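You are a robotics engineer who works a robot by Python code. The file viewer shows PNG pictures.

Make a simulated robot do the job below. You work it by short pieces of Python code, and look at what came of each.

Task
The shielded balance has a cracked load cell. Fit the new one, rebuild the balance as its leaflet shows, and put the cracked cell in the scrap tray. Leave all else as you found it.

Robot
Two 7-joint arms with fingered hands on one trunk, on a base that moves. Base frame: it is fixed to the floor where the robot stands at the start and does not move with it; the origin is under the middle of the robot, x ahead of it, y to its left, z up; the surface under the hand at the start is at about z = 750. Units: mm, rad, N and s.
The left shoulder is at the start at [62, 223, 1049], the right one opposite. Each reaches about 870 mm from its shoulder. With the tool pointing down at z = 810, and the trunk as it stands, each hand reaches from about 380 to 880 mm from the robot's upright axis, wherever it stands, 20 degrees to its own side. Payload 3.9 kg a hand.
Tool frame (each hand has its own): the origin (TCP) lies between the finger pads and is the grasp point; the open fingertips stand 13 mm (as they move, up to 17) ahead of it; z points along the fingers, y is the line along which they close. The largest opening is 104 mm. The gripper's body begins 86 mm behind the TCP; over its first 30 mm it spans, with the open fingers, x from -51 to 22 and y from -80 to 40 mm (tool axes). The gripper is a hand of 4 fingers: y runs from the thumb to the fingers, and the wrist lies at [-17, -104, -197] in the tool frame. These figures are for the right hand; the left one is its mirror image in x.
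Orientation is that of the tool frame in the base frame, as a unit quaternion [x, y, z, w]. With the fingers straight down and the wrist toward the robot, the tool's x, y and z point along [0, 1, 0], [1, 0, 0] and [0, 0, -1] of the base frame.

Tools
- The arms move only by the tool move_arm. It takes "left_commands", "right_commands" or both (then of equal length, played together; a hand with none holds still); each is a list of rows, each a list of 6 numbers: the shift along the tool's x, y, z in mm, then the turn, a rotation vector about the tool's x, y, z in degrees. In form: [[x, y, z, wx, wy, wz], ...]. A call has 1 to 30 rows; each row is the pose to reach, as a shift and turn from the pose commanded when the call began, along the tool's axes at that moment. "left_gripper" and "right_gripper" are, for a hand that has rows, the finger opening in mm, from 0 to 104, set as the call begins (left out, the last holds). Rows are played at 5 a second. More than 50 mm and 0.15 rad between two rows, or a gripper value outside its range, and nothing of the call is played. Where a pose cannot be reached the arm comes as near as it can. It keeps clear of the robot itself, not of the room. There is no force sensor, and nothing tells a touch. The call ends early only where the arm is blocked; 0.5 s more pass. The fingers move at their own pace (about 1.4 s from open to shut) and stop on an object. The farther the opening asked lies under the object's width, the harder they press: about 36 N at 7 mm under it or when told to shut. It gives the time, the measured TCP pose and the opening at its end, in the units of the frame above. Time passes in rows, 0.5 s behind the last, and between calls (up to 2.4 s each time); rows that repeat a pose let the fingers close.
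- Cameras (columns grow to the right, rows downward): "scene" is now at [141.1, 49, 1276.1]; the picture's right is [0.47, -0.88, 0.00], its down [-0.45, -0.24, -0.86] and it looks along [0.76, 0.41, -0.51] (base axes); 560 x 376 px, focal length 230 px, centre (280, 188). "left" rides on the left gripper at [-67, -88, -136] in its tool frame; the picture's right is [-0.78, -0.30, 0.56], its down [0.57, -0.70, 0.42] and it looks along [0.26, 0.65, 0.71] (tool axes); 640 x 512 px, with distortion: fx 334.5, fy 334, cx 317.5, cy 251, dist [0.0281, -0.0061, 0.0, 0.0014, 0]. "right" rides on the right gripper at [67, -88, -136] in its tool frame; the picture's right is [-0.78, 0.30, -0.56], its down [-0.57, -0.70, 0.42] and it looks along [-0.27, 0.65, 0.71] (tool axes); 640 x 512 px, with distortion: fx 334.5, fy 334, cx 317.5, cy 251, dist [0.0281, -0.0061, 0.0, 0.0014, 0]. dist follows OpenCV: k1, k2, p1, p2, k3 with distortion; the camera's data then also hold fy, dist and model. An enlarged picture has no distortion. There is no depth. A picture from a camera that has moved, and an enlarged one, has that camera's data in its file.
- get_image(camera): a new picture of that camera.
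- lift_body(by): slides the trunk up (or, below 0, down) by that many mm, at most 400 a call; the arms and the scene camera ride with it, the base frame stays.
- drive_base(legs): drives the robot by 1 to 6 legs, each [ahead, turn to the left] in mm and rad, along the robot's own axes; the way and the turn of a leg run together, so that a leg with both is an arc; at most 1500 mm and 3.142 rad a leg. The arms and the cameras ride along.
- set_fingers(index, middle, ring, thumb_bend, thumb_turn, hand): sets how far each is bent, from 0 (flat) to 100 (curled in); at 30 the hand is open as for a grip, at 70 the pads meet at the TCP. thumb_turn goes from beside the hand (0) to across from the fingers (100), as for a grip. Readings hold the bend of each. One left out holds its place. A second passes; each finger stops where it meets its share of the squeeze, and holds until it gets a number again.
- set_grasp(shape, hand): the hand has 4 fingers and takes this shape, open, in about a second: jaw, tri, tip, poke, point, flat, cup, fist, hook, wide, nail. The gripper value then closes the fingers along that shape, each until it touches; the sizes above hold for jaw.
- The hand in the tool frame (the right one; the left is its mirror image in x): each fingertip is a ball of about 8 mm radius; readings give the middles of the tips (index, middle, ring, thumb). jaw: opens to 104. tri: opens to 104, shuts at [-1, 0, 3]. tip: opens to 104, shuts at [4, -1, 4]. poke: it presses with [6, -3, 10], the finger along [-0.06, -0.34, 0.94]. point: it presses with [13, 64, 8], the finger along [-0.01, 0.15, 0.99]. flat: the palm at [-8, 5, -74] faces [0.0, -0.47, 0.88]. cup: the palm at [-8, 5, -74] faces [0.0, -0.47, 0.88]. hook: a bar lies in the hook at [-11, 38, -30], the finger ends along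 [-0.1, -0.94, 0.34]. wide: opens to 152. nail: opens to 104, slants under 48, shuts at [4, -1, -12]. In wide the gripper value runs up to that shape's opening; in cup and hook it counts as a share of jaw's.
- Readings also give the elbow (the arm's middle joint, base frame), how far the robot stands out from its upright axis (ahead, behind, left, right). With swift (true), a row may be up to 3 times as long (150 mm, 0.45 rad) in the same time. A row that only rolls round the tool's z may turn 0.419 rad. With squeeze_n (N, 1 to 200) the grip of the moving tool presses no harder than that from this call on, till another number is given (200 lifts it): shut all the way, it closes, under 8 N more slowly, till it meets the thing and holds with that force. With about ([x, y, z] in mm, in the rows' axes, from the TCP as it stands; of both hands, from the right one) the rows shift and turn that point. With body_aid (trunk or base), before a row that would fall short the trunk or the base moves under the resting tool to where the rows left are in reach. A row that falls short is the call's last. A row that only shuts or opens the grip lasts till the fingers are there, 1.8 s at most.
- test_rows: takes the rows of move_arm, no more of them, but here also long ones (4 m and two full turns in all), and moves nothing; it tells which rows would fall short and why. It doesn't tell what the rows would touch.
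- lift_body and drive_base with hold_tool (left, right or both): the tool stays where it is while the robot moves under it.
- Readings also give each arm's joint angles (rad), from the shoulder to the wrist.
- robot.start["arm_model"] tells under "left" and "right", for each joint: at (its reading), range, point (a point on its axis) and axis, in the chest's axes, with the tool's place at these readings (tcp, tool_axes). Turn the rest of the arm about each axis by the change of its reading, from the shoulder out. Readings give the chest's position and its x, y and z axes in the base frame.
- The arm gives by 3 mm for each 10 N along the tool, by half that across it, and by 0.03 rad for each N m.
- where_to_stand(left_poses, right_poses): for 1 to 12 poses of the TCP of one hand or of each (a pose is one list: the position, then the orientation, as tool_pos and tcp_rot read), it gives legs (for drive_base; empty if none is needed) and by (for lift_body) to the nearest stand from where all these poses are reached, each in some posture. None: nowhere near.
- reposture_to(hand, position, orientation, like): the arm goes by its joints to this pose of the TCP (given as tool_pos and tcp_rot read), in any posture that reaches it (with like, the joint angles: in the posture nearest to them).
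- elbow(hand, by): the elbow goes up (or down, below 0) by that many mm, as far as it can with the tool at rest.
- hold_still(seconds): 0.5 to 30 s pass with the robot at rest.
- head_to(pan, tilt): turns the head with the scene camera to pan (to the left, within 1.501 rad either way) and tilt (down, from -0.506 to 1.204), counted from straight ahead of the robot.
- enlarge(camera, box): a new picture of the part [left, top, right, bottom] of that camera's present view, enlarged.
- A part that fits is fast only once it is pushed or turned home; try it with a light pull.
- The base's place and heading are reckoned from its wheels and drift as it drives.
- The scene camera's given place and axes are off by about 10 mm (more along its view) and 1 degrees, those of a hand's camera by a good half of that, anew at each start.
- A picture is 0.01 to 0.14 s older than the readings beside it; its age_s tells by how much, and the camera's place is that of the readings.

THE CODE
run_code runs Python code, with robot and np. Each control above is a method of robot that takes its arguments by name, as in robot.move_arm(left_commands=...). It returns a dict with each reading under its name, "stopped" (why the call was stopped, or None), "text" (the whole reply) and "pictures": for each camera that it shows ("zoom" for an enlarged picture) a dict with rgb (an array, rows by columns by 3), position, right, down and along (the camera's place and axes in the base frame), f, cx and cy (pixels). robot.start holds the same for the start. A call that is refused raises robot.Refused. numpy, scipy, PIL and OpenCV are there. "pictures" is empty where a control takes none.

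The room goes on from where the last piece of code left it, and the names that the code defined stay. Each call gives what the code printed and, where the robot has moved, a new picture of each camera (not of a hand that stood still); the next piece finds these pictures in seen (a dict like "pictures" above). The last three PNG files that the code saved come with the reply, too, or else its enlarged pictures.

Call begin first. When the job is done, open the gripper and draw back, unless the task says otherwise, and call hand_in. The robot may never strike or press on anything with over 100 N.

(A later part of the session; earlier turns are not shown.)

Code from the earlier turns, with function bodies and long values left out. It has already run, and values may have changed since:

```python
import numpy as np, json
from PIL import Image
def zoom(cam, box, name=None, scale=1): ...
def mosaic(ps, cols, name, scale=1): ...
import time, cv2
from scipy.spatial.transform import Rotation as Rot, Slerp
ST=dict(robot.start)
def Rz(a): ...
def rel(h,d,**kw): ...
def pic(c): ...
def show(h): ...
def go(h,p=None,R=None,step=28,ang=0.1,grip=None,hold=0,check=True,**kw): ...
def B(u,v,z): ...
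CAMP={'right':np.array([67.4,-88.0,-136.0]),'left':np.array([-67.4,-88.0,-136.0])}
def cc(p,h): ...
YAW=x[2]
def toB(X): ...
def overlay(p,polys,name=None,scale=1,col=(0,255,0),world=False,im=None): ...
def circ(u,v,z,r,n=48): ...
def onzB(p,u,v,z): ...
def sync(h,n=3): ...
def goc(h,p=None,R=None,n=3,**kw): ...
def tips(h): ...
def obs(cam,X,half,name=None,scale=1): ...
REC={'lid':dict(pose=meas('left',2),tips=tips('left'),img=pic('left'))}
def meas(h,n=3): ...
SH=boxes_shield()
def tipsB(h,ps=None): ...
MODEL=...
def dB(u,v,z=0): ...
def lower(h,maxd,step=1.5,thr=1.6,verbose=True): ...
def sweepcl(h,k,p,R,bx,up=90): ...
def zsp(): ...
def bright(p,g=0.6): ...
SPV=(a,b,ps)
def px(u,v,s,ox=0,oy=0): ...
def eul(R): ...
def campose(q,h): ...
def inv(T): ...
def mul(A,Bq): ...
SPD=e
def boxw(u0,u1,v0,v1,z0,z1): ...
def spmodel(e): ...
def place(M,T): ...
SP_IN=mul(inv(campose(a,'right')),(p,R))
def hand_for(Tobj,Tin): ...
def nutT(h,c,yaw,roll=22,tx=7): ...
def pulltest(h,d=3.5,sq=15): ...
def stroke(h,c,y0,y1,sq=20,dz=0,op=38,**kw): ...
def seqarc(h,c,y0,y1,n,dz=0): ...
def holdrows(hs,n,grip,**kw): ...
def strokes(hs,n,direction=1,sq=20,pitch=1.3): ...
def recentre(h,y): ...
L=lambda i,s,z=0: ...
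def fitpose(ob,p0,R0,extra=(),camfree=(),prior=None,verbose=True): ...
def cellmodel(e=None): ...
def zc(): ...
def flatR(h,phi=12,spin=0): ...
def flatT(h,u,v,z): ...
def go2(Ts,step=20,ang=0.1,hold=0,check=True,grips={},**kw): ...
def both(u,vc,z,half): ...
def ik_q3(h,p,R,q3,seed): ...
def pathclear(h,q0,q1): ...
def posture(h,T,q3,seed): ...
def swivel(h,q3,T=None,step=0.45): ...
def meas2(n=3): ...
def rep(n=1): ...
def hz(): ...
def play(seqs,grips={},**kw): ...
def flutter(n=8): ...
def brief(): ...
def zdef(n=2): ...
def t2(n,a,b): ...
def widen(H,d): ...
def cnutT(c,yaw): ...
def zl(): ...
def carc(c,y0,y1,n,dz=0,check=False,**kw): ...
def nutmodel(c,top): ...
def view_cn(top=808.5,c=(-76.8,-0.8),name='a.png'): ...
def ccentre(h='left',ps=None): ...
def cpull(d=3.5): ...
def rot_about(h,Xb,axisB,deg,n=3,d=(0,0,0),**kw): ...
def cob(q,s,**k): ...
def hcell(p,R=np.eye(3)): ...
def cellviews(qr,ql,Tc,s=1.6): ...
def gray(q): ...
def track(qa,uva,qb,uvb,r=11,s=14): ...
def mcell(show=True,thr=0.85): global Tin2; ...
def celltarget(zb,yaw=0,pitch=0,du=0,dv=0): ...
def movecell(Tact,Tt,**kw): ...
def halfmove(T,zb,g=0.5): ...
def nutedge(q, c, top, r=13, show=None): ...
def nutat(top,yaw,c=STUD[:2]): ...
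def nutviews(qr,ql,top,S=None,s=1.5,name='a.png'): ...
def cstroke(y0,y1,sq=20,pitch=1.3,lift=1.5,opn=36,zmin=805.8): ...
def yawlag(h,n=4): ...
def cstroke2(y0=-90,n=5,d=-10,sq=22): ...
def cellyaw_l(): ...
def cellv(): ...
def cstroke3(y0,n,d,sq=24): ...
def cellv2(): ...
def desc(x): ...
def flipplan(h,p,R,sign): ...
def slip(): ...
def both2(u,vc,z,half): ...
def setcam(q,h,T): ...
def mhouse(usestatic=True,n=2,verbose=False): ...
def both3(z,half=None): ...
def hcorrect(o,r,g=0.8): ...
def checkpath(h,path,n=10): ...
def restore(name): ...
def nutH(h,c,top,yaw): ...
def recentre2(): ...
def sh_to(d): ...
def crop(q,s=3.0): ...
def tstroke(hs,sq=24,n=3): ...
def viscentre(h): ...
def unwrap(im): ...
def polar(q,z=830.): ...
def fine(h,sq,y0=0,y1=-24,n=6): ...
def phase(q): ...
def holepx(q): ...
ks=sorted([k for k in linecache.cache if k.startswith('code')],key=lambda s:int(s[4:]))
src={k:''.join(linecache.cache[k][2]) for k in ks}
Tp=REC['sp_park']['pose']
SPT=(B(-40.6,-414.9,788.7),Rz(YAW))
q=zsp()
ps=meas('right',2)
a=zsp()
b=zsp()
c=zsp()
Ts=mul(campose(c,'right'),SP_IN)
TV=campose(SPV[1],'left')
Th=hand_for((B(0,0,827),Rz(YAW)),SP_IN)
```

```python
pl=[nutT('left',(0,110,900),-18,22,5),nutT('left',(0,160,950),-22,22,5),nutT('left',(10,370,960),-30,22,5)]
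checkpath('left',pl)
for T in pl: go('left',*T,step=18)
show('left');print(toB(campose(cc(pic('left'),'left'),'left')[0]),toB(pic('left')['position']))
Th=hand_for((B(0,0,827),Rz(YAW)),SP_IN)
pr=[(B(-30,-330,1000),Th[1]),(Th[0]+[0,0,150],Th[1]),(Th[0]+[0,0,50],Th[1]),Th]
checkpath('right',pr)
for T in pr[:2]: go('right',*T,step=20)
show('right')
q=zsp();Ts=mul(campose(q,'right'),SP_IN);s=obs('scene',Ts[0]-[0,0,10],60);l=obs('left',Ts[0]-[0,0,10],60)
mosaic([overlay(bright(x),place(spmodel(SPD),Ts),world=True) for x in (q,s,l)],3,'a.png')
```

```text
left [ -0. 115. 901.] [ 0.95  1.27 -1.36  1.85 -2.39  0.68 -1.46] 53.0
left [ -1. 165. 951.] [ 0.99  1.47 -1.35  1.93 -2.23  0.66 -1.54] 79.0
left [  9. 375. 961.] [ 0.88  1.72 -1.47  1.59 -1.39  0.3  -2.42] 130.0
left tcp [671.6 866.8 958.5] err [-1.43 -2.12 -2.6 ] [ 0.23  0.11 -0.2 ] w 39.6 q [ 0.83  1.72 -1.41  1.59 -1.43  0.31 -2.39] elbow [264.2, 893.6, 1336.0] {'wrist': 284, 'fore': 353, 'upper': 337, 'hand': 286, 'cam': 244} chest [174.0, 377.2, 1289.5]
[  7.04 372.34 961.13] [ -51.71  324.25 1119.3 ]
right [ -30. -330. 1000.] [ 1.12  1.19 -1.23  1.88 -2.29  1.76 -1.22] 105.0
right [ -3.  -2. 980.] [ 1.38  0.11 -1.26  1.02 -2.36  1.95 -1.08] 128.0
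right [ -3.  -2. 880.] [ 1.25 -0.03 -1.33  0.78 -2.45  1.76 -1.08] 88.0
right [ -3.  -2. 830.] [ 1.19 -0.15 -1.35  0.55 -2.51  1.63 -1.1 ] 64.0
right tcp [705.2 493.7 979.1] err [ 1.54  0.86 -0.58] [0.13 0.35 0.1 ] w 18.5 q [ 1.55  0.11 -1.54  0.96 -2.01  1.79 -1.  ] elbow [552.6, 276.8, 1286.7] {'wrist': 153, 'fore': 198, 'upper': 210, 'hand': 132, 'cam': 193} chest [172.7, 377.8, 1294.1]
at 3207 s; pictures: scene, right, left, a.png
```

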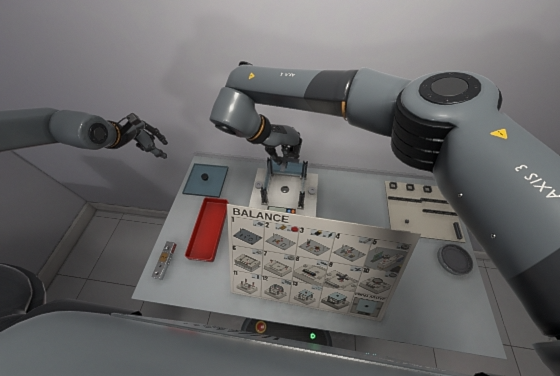

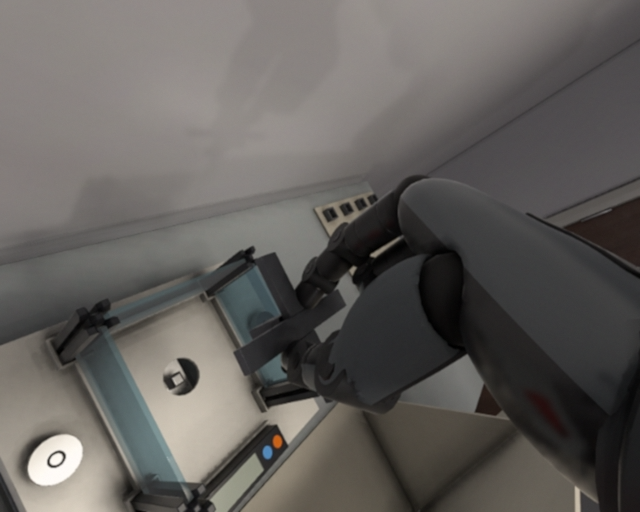

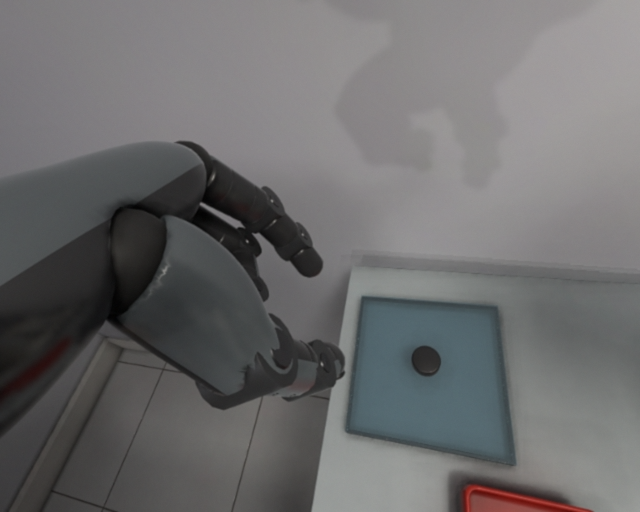

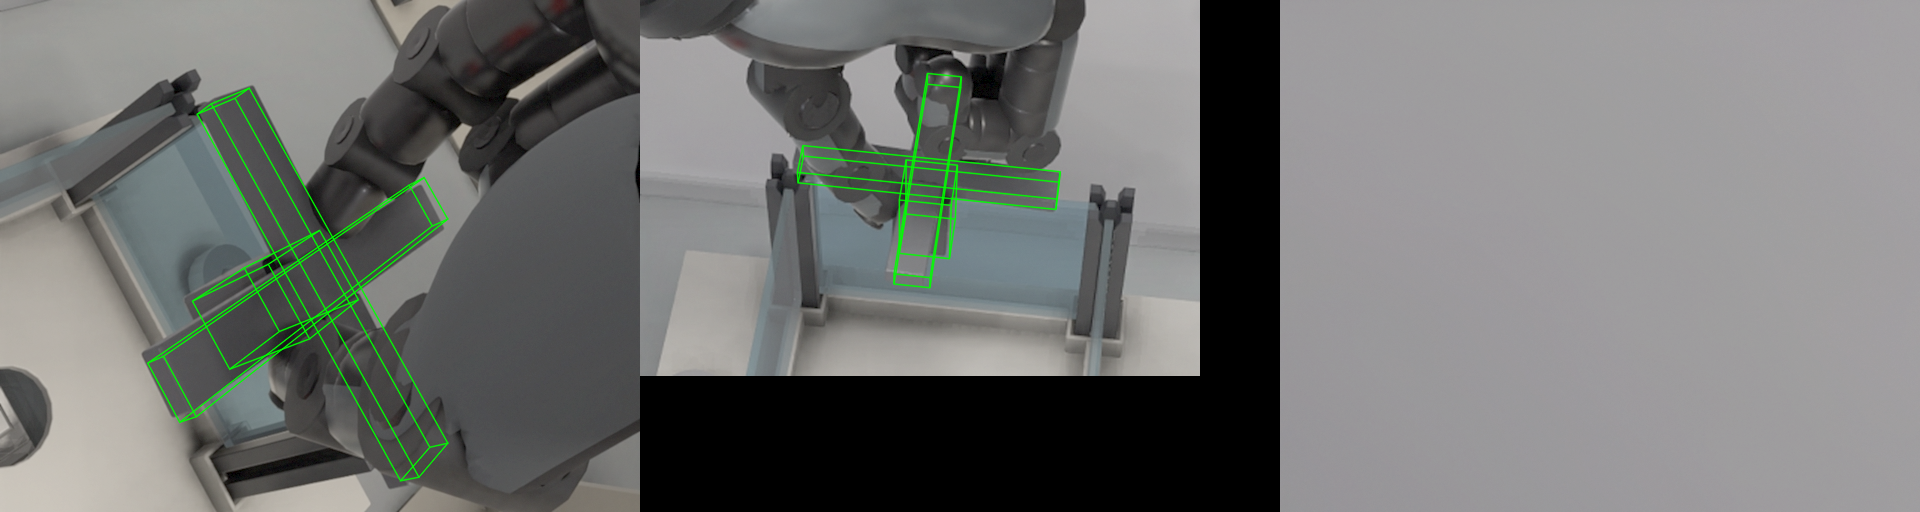

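```python
goc('right',Th[0]+[0,0,100],Th[1],step=12)
goc('right',Th[0]+[0,0,70],Th[1],step=6)
goc('right',Th[0]+[0,0,40],Th[1],step=5);show('right')
def zs3(): return cc(zoom('right',[200,240,380,384]),'right')
q=zs3();Ts=mul(campose(q,'right'),SP_IN);print(toB(Ts[0]),eul(Ts[1]));SQ=q
s=obs('scene',B(0,0,840),60);SS=s
Image.fromarray(cv2.resize(bright(q)['rgb'],None,fx=2.5,fy=2.5,interpolation=cv2.INTER_CUBIC)).save('a.png')
HM=[circ(0,0,815,15)]+boxw(-5,5,-5,5,794,804)
mosaic([overlay(x,HM,scale=1.5,col=(255,0,0),im=overlay(bright(x),place(spmodel(SPD),Ts),world=True,scale=1.5)) for x in (q,s)],2,'b.png')
```

```text
right tcp [705.3 493.3 868.8] err [ 1.64  0.46 -0.88] [0.24 0.39 0.09] w 16.5 q [ 1.34 -0.06 -1.53  0.69 -2.22  1.66 -1.05] elbow [520.1, 300.4, 1211.8] {'wrist': 86, 'fore': 106, 'upper': 136, 'hand': 92, 'cam': 170} chest [172.1, 376.8, 1290.0]
[  0.23   0.06 865.96] [ 0.13  0.32 -0.04]
at 3216 s; pictures: scene, right, a.png, b.png
```

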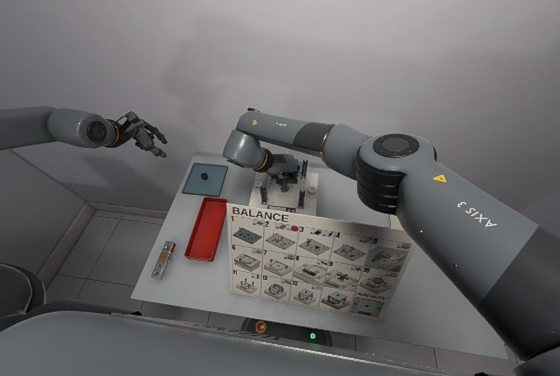

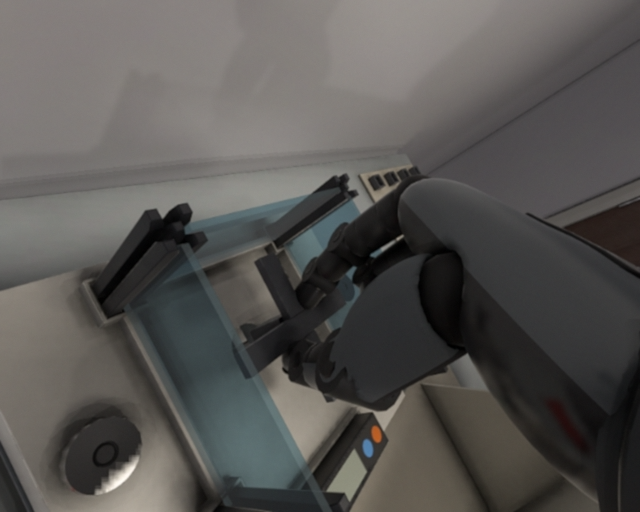

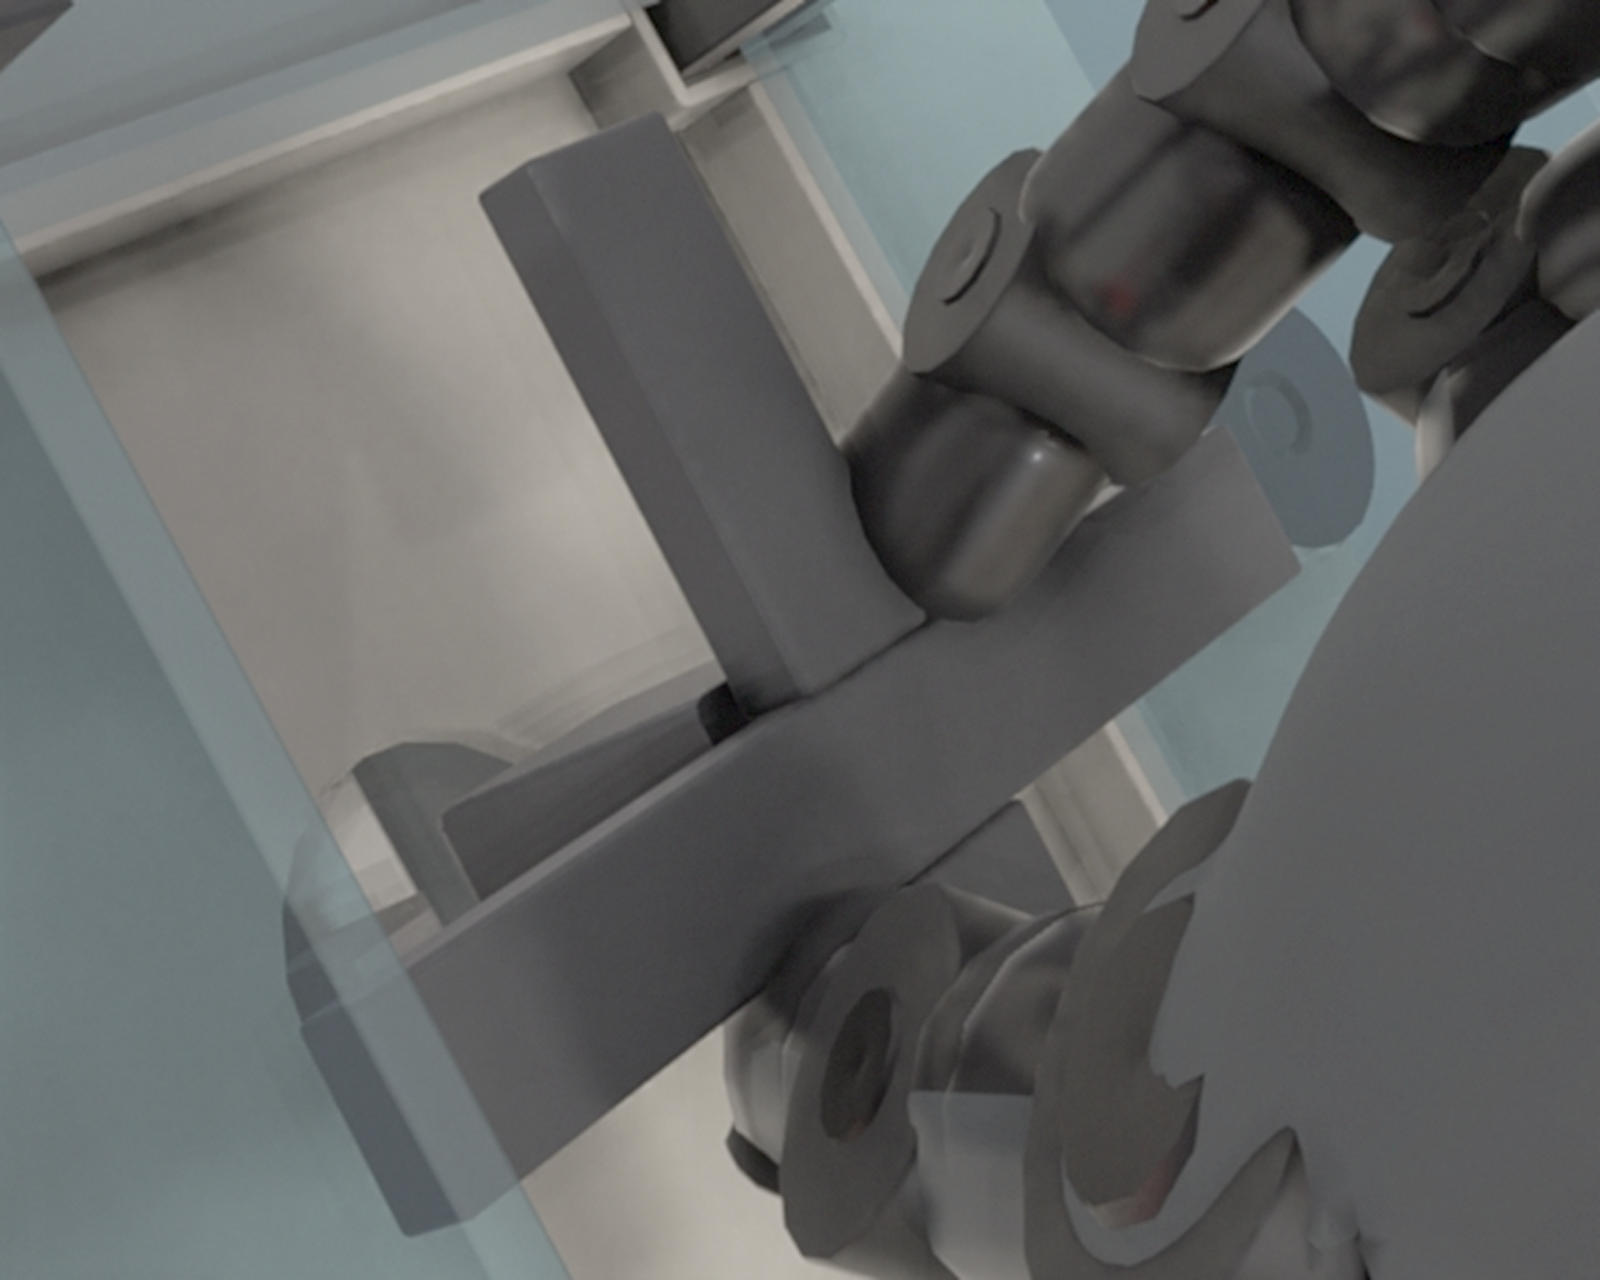

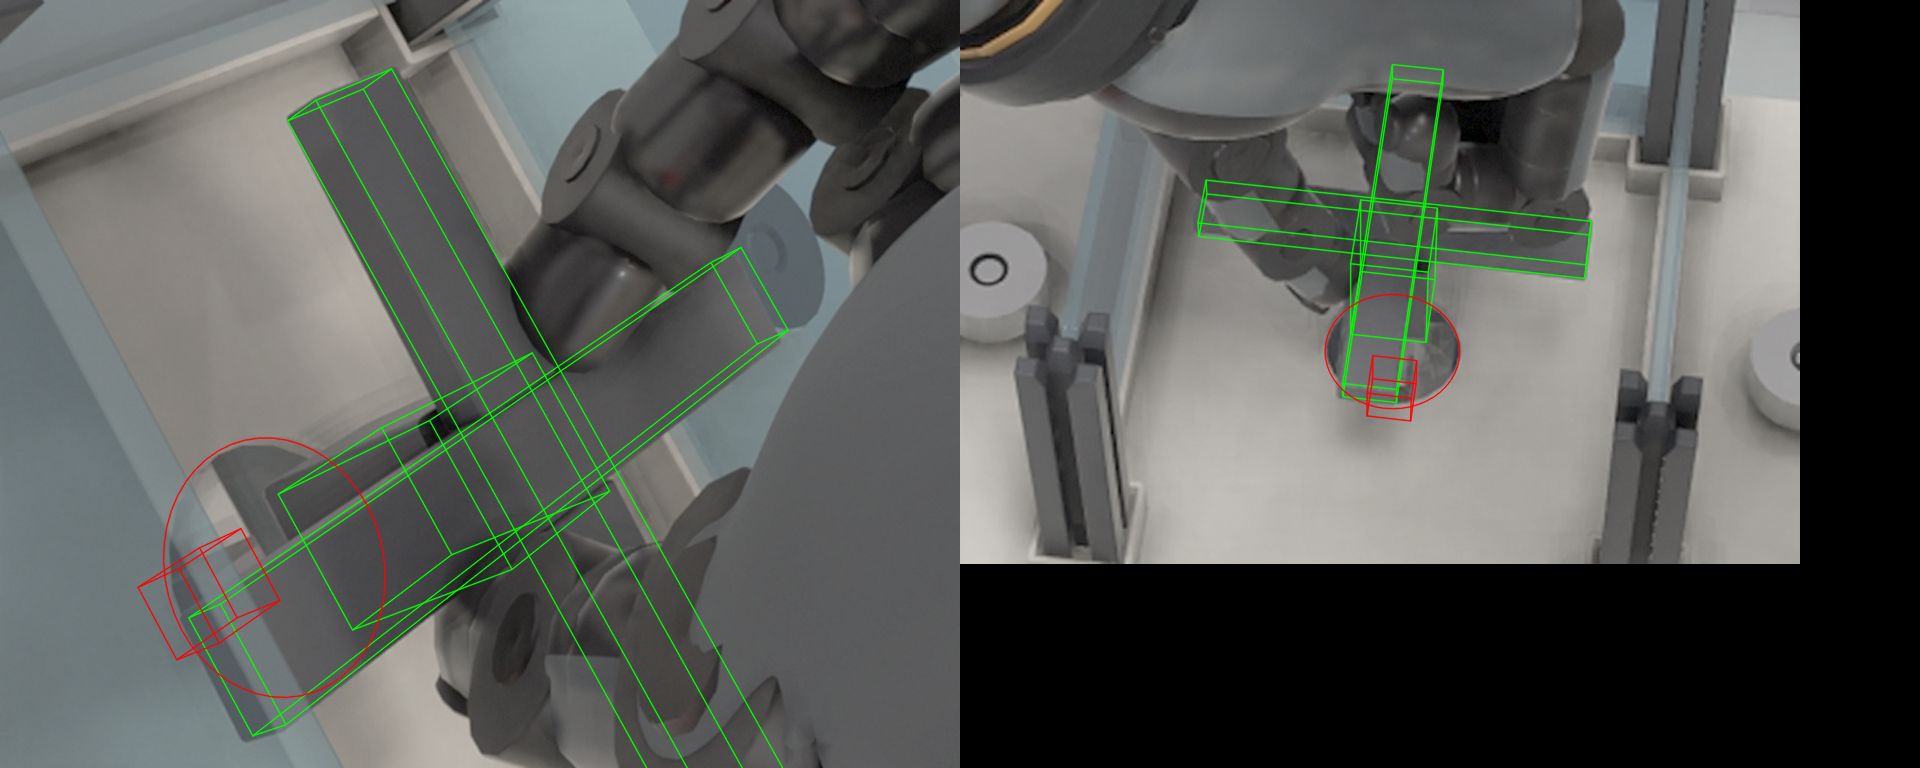

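```python
w_=SPD[3];t_=SPD[0]
oo=[((41,w_,-0.4),527,165),((41,-w_,-0.4),661,113),((41,w_,-t_-0.3),480,197),((w_,-41,0),1222,426),((-w_,-41,0),1302,570),((w_,41,-t_),301,1026),((-w_,41,-t_),408,1238),((-w_,41,0),465,1222),((w_,41,0),349,1008),((SPD[1],SPD[1],-SPD[2]),440,818)]
T0=mul(campose(SQ,'right'),SP_IN)
for use in (oo,oo[:-1]):
    p_,R_,_=fitpose([(SQ,X,px(u,v,2.5)) for X,u,v in use],T0[0],T0[1],prior=lambda p,R,e:(p-T0[0])/1.0)
    print(toB(p_),eul(R_),'stem bottom',toB(p_+R_@[0,0,-SPD[2]]))
    if use is oo: F1=(p_,R_)
SP_IN2=mul(inv(campose(SQ,'right')),F1);print(SP_IN2[0],SP_IN[0])
print('hole pts',[np.round(onzB(SQ,*px(u,v,2.5),815),1) for u,v in [(283,930),(300,850),(350,770),(410,735),(470,735)]])
print('cell edge',[np.round(onzB(SQ,*px(u,v,2.5),794),1) for u,v in [(353,772),(408,880)]])
q=REC['sp_pre'];q2=REC['sp']['z']
mosaic([overlay(bright(x),place(spmodel(SPD),(B(-.5,-.5,827),Rz(YAW))),world=True,scale=1.4) for x in (q,q2)],2,'a.png')
```

```text
res [0.9 2.3 0.5 1.6 0.8 2.6 1.6 1.6 3.9 0.5] extra []
[  0.03   1.46 866.27] [-0.38 -1.76  1.02] stem bottom [  1.04   2.04 833.54]
res [0.6 2.6 0.4 1.8 0.5 2.6 1.4 1.7 4. ] extra []
[  0.03   1.59 866.47] [-0.44 -1.54  1.11] stem bottom [  0.91   2.23 833.74]
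[ 4.66 -1.64  1.81] [ 4.17 -0.36  2.26]
hole pts [array([  7.4,  12.1, 815. ]), array([ 11.4,   8.1, 815. ]), array([ 14.3,   1.7, 815. ]), array([ 14.3,  -4. , 815. ]), array([ 12.1,  -8.5, 815. ])]
cell edge [array([ 13.4, -12.4, 794. ]), array([  4. , -12.2, 794. ])]
at 3216 s; pictures: a.png
```

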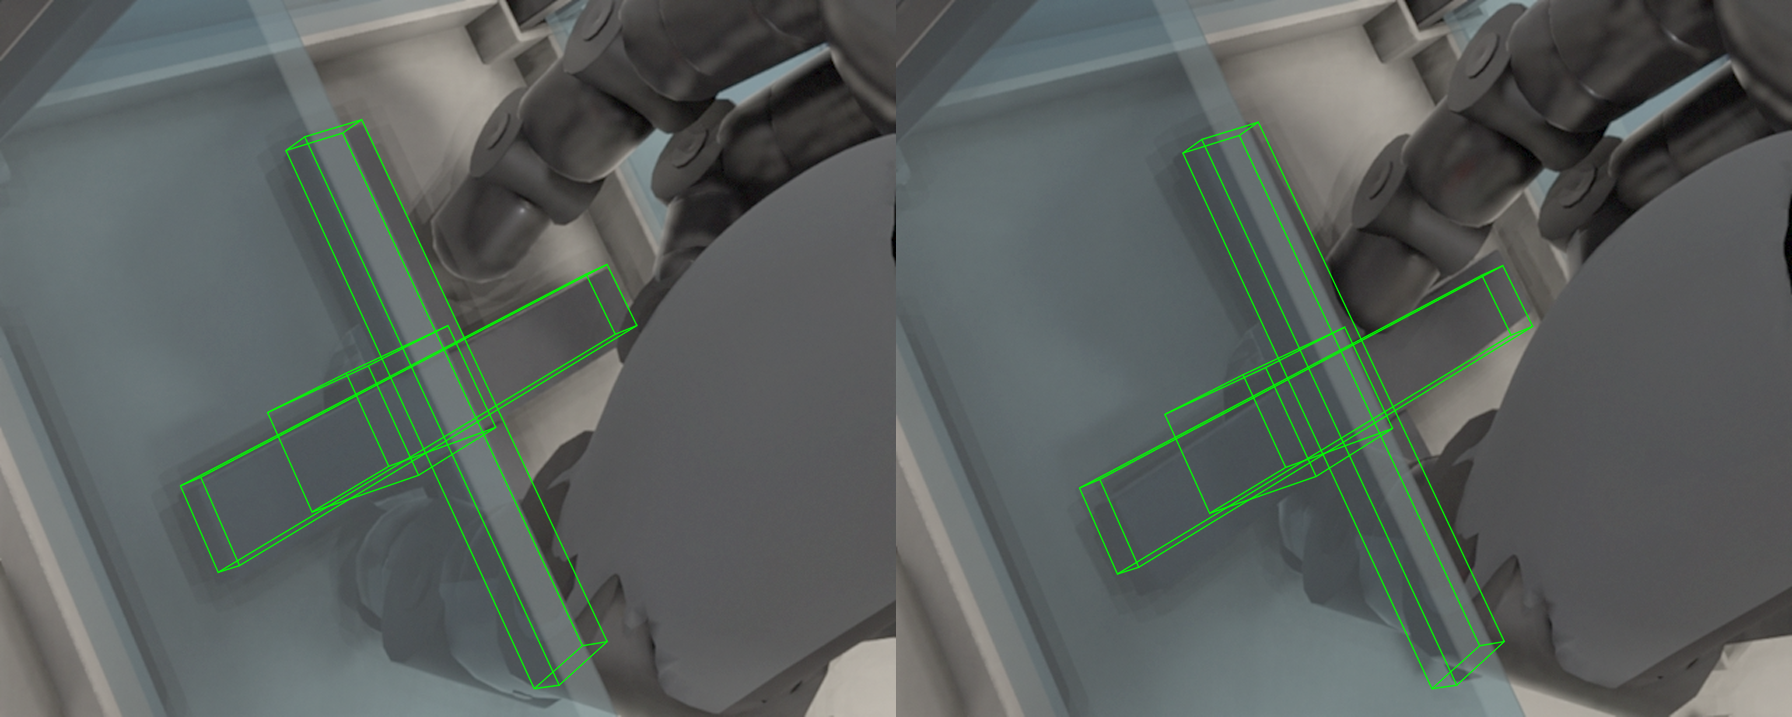

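```python
SP_OLD=SP_IN
SP_IN=((SP_OLD[0]*0.35+SP_IN2[0]*0.65),Rot.from_matrix(np.array([SP_OLD[1],SP_IN2[1]])).mean([0.35,0.65]).as_matrix())
PG=np.array([-0.5,-0.4])
Th=hand_for((B(*PG,827),Rz(YAW)),SP_IN)
print([round(sweepcl('right',k,toB(Th[0]),Rz(-YAW)@Th[1],SH),1) for k in('tip6','tip30','tip38')])
goc('right',Th[0]+[0,0,26],Th[1],step=4)
goc('right',Th[0]+[0,0,14],Th[1],step=3,check=False);show('right')
def spcheck(name='a.png'):
    q=zs3();Ts=mul(campose(q,'right'),SP_IN);print(toB(Ts[0]),eul(Ts[1]),toB(mul(meas('right',2),SP_IN)[0]))
    s=obs('scene',B(0,0,830),55)
    mosaic([overlay(x,HM[:1],scale=1.5,col=(255,0,0),im=overlay(bright(x),place(spmodel(SPD),Ts),world=True,scale=1.5)) for x in (q,s)]+[cv2.resize(bright(x)['rgb'],None,fx=1.5,fy=1.5,interpolation=cv2.INTER_CUBIC) for x in (q,s)],2,name)
    return q,s
q,s=spcheck()
```

```text
[np.float64(7.1), np.float64(2.8), np.float64(1.2)]
right tcp [704.8 492.3 842.7] err [ 1.28  0.78 -0.89] [ 0.26 -0.16  0.24] w 16.5 q [ 1.28 -0.14 -1.49  0.56 -2.31  1.62 -1.11] elbow [511.2, 315.1, 1192.8] {'wrist': 79, 'fore': 84, 'upper': 121, 'hand': 89, 'cam': 176} chest [172.2, 376.8, 1290.3]
[ -0.19  -0.33 840.71] [ 0.17 -0.1   0.07] [  0.54  -0.08 840.57]
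at 3222 s; pictures: scene, right, a.png
```

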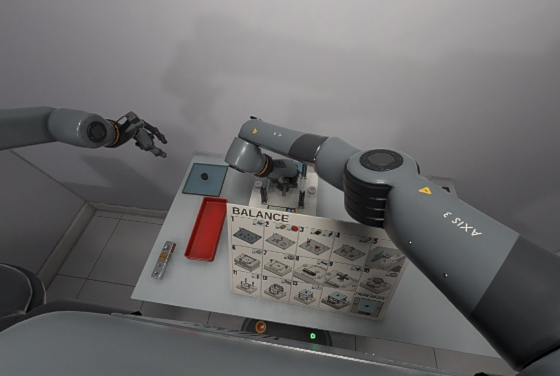

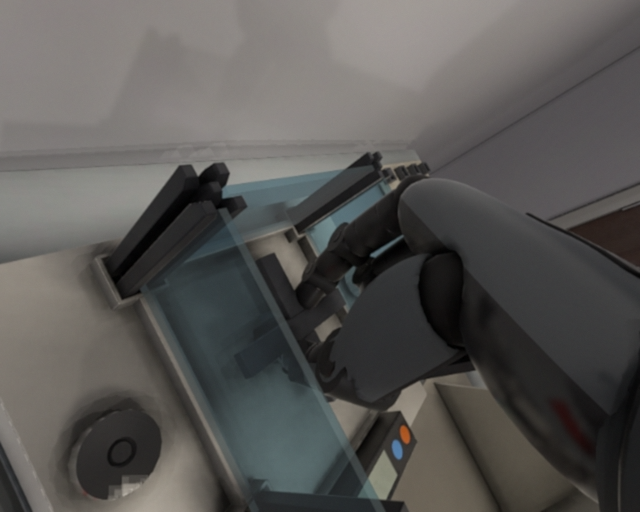

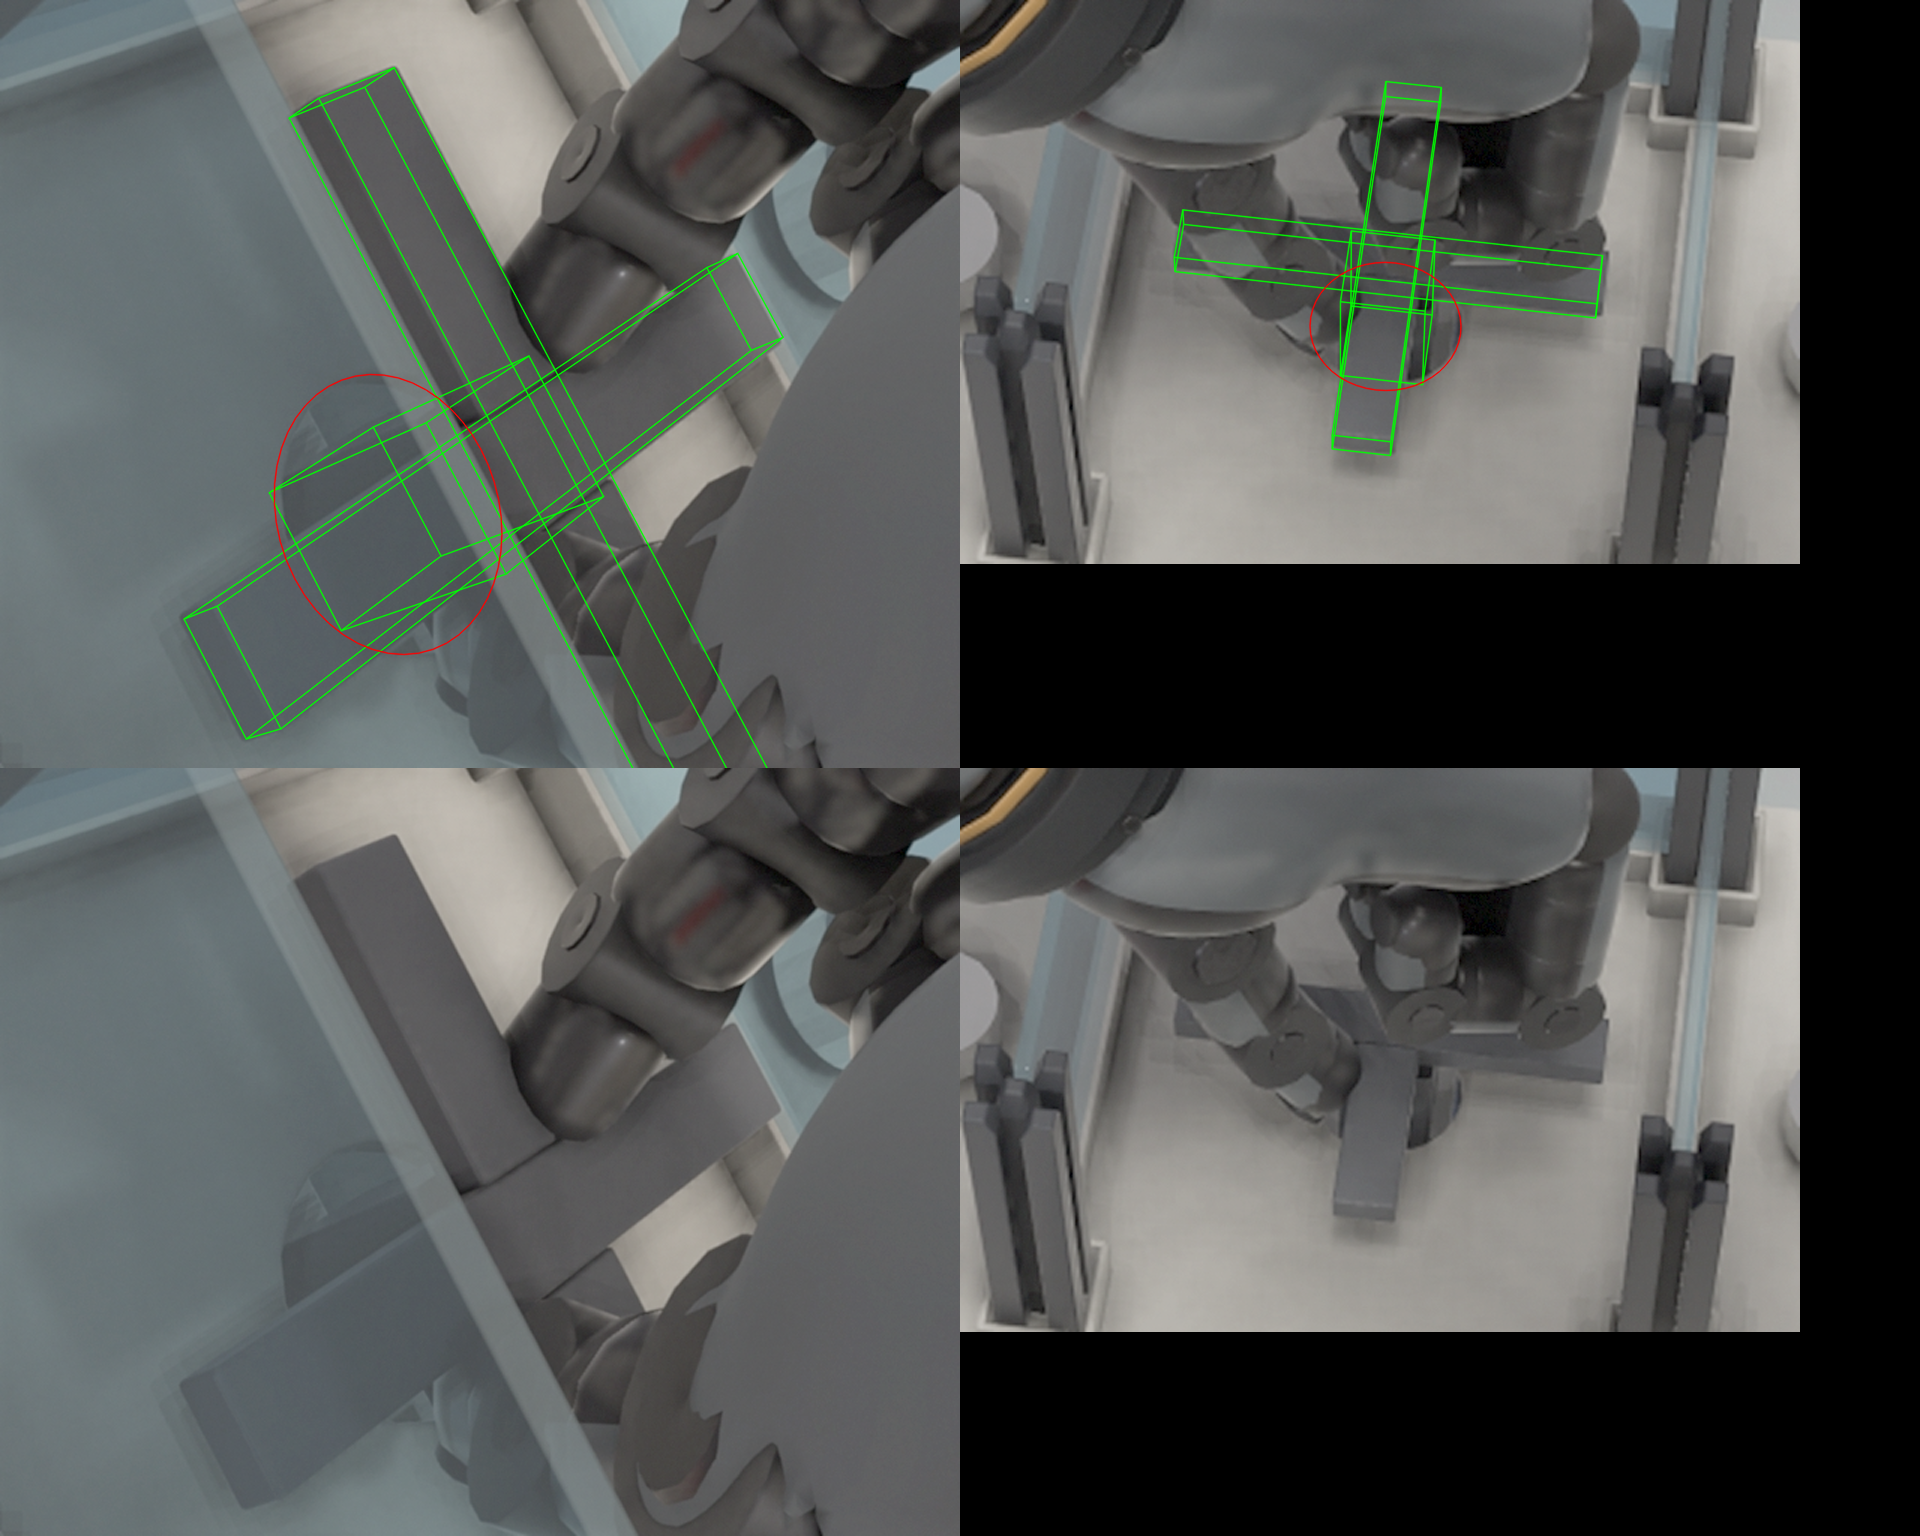

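```python
rel('right',dB(-0.5,0.2,0),check=False)
d=lower('right',15,thr=1.6);show('right');print(tips('right'))
q,s=spcheck()
```

```text
lower [(842.1, 0.6), (840.6, 1.8)] xy err [0.13 0.77]
right tcp [704.3 491.7 841.8] err [1.3  0.04 1.21] [0.19 0.07 0.33] w 16.5 q [ 1.27 -0.14 -1.49  0.55 -2.31  1.62 -1.11] elbow [506.7, 314.8, 1191.9] {'wrist': 78, 'fore': 82, 'upper': 120, 'hand': 87, 'cam': 175} chest [172.2, 376.8, 1290.3]
[[8.2, 13.8, 3.3], [-11.0, -1.7, -56.7], [-29.8, -4.4, -63.2], [-0.3, -19.3, 3.0]]
[ -1.63   1.52 839.65] [0.14 0.03 0.07] [  0.15   1.04 837.64]
at 3224 s; pictures: scene, a.png
```

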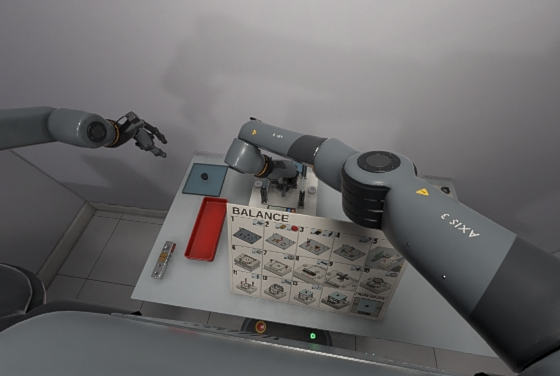

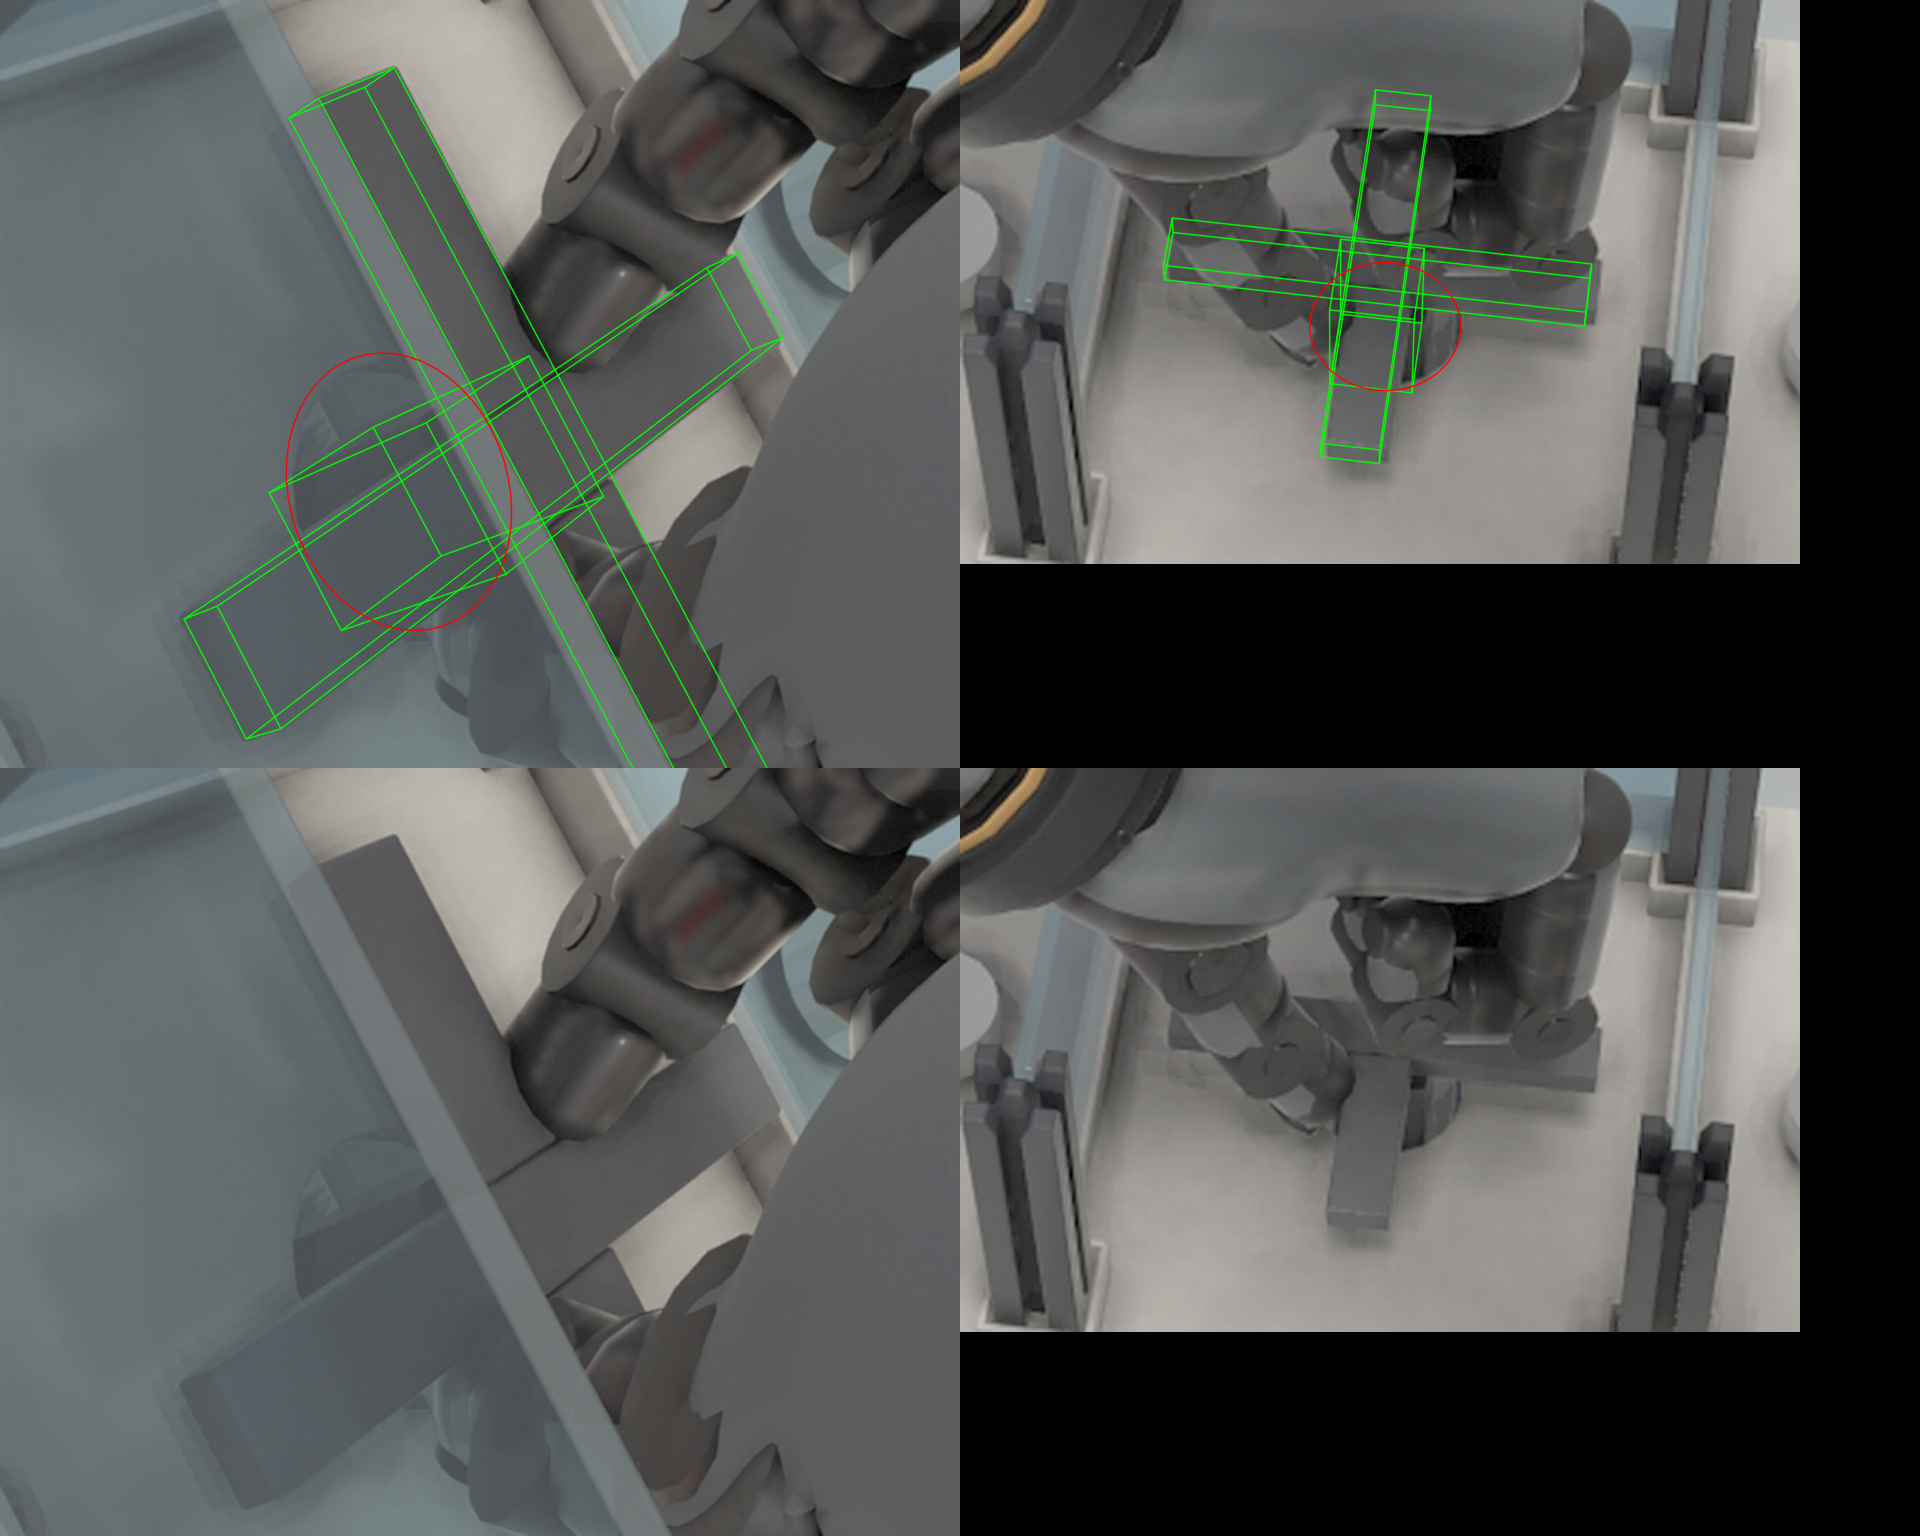

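```python
def zbig(): return cc(zoom('right',[20,130,440,466]),'right')
KQ=zbig()
im=overlay(bright(KQ),MODEL[1:]+[circ(0,90,830,12.5)],scale=2.5)
Image.fromarray(im).save('a.png')
```

```text
at 3224 s; pictures: a.png
```

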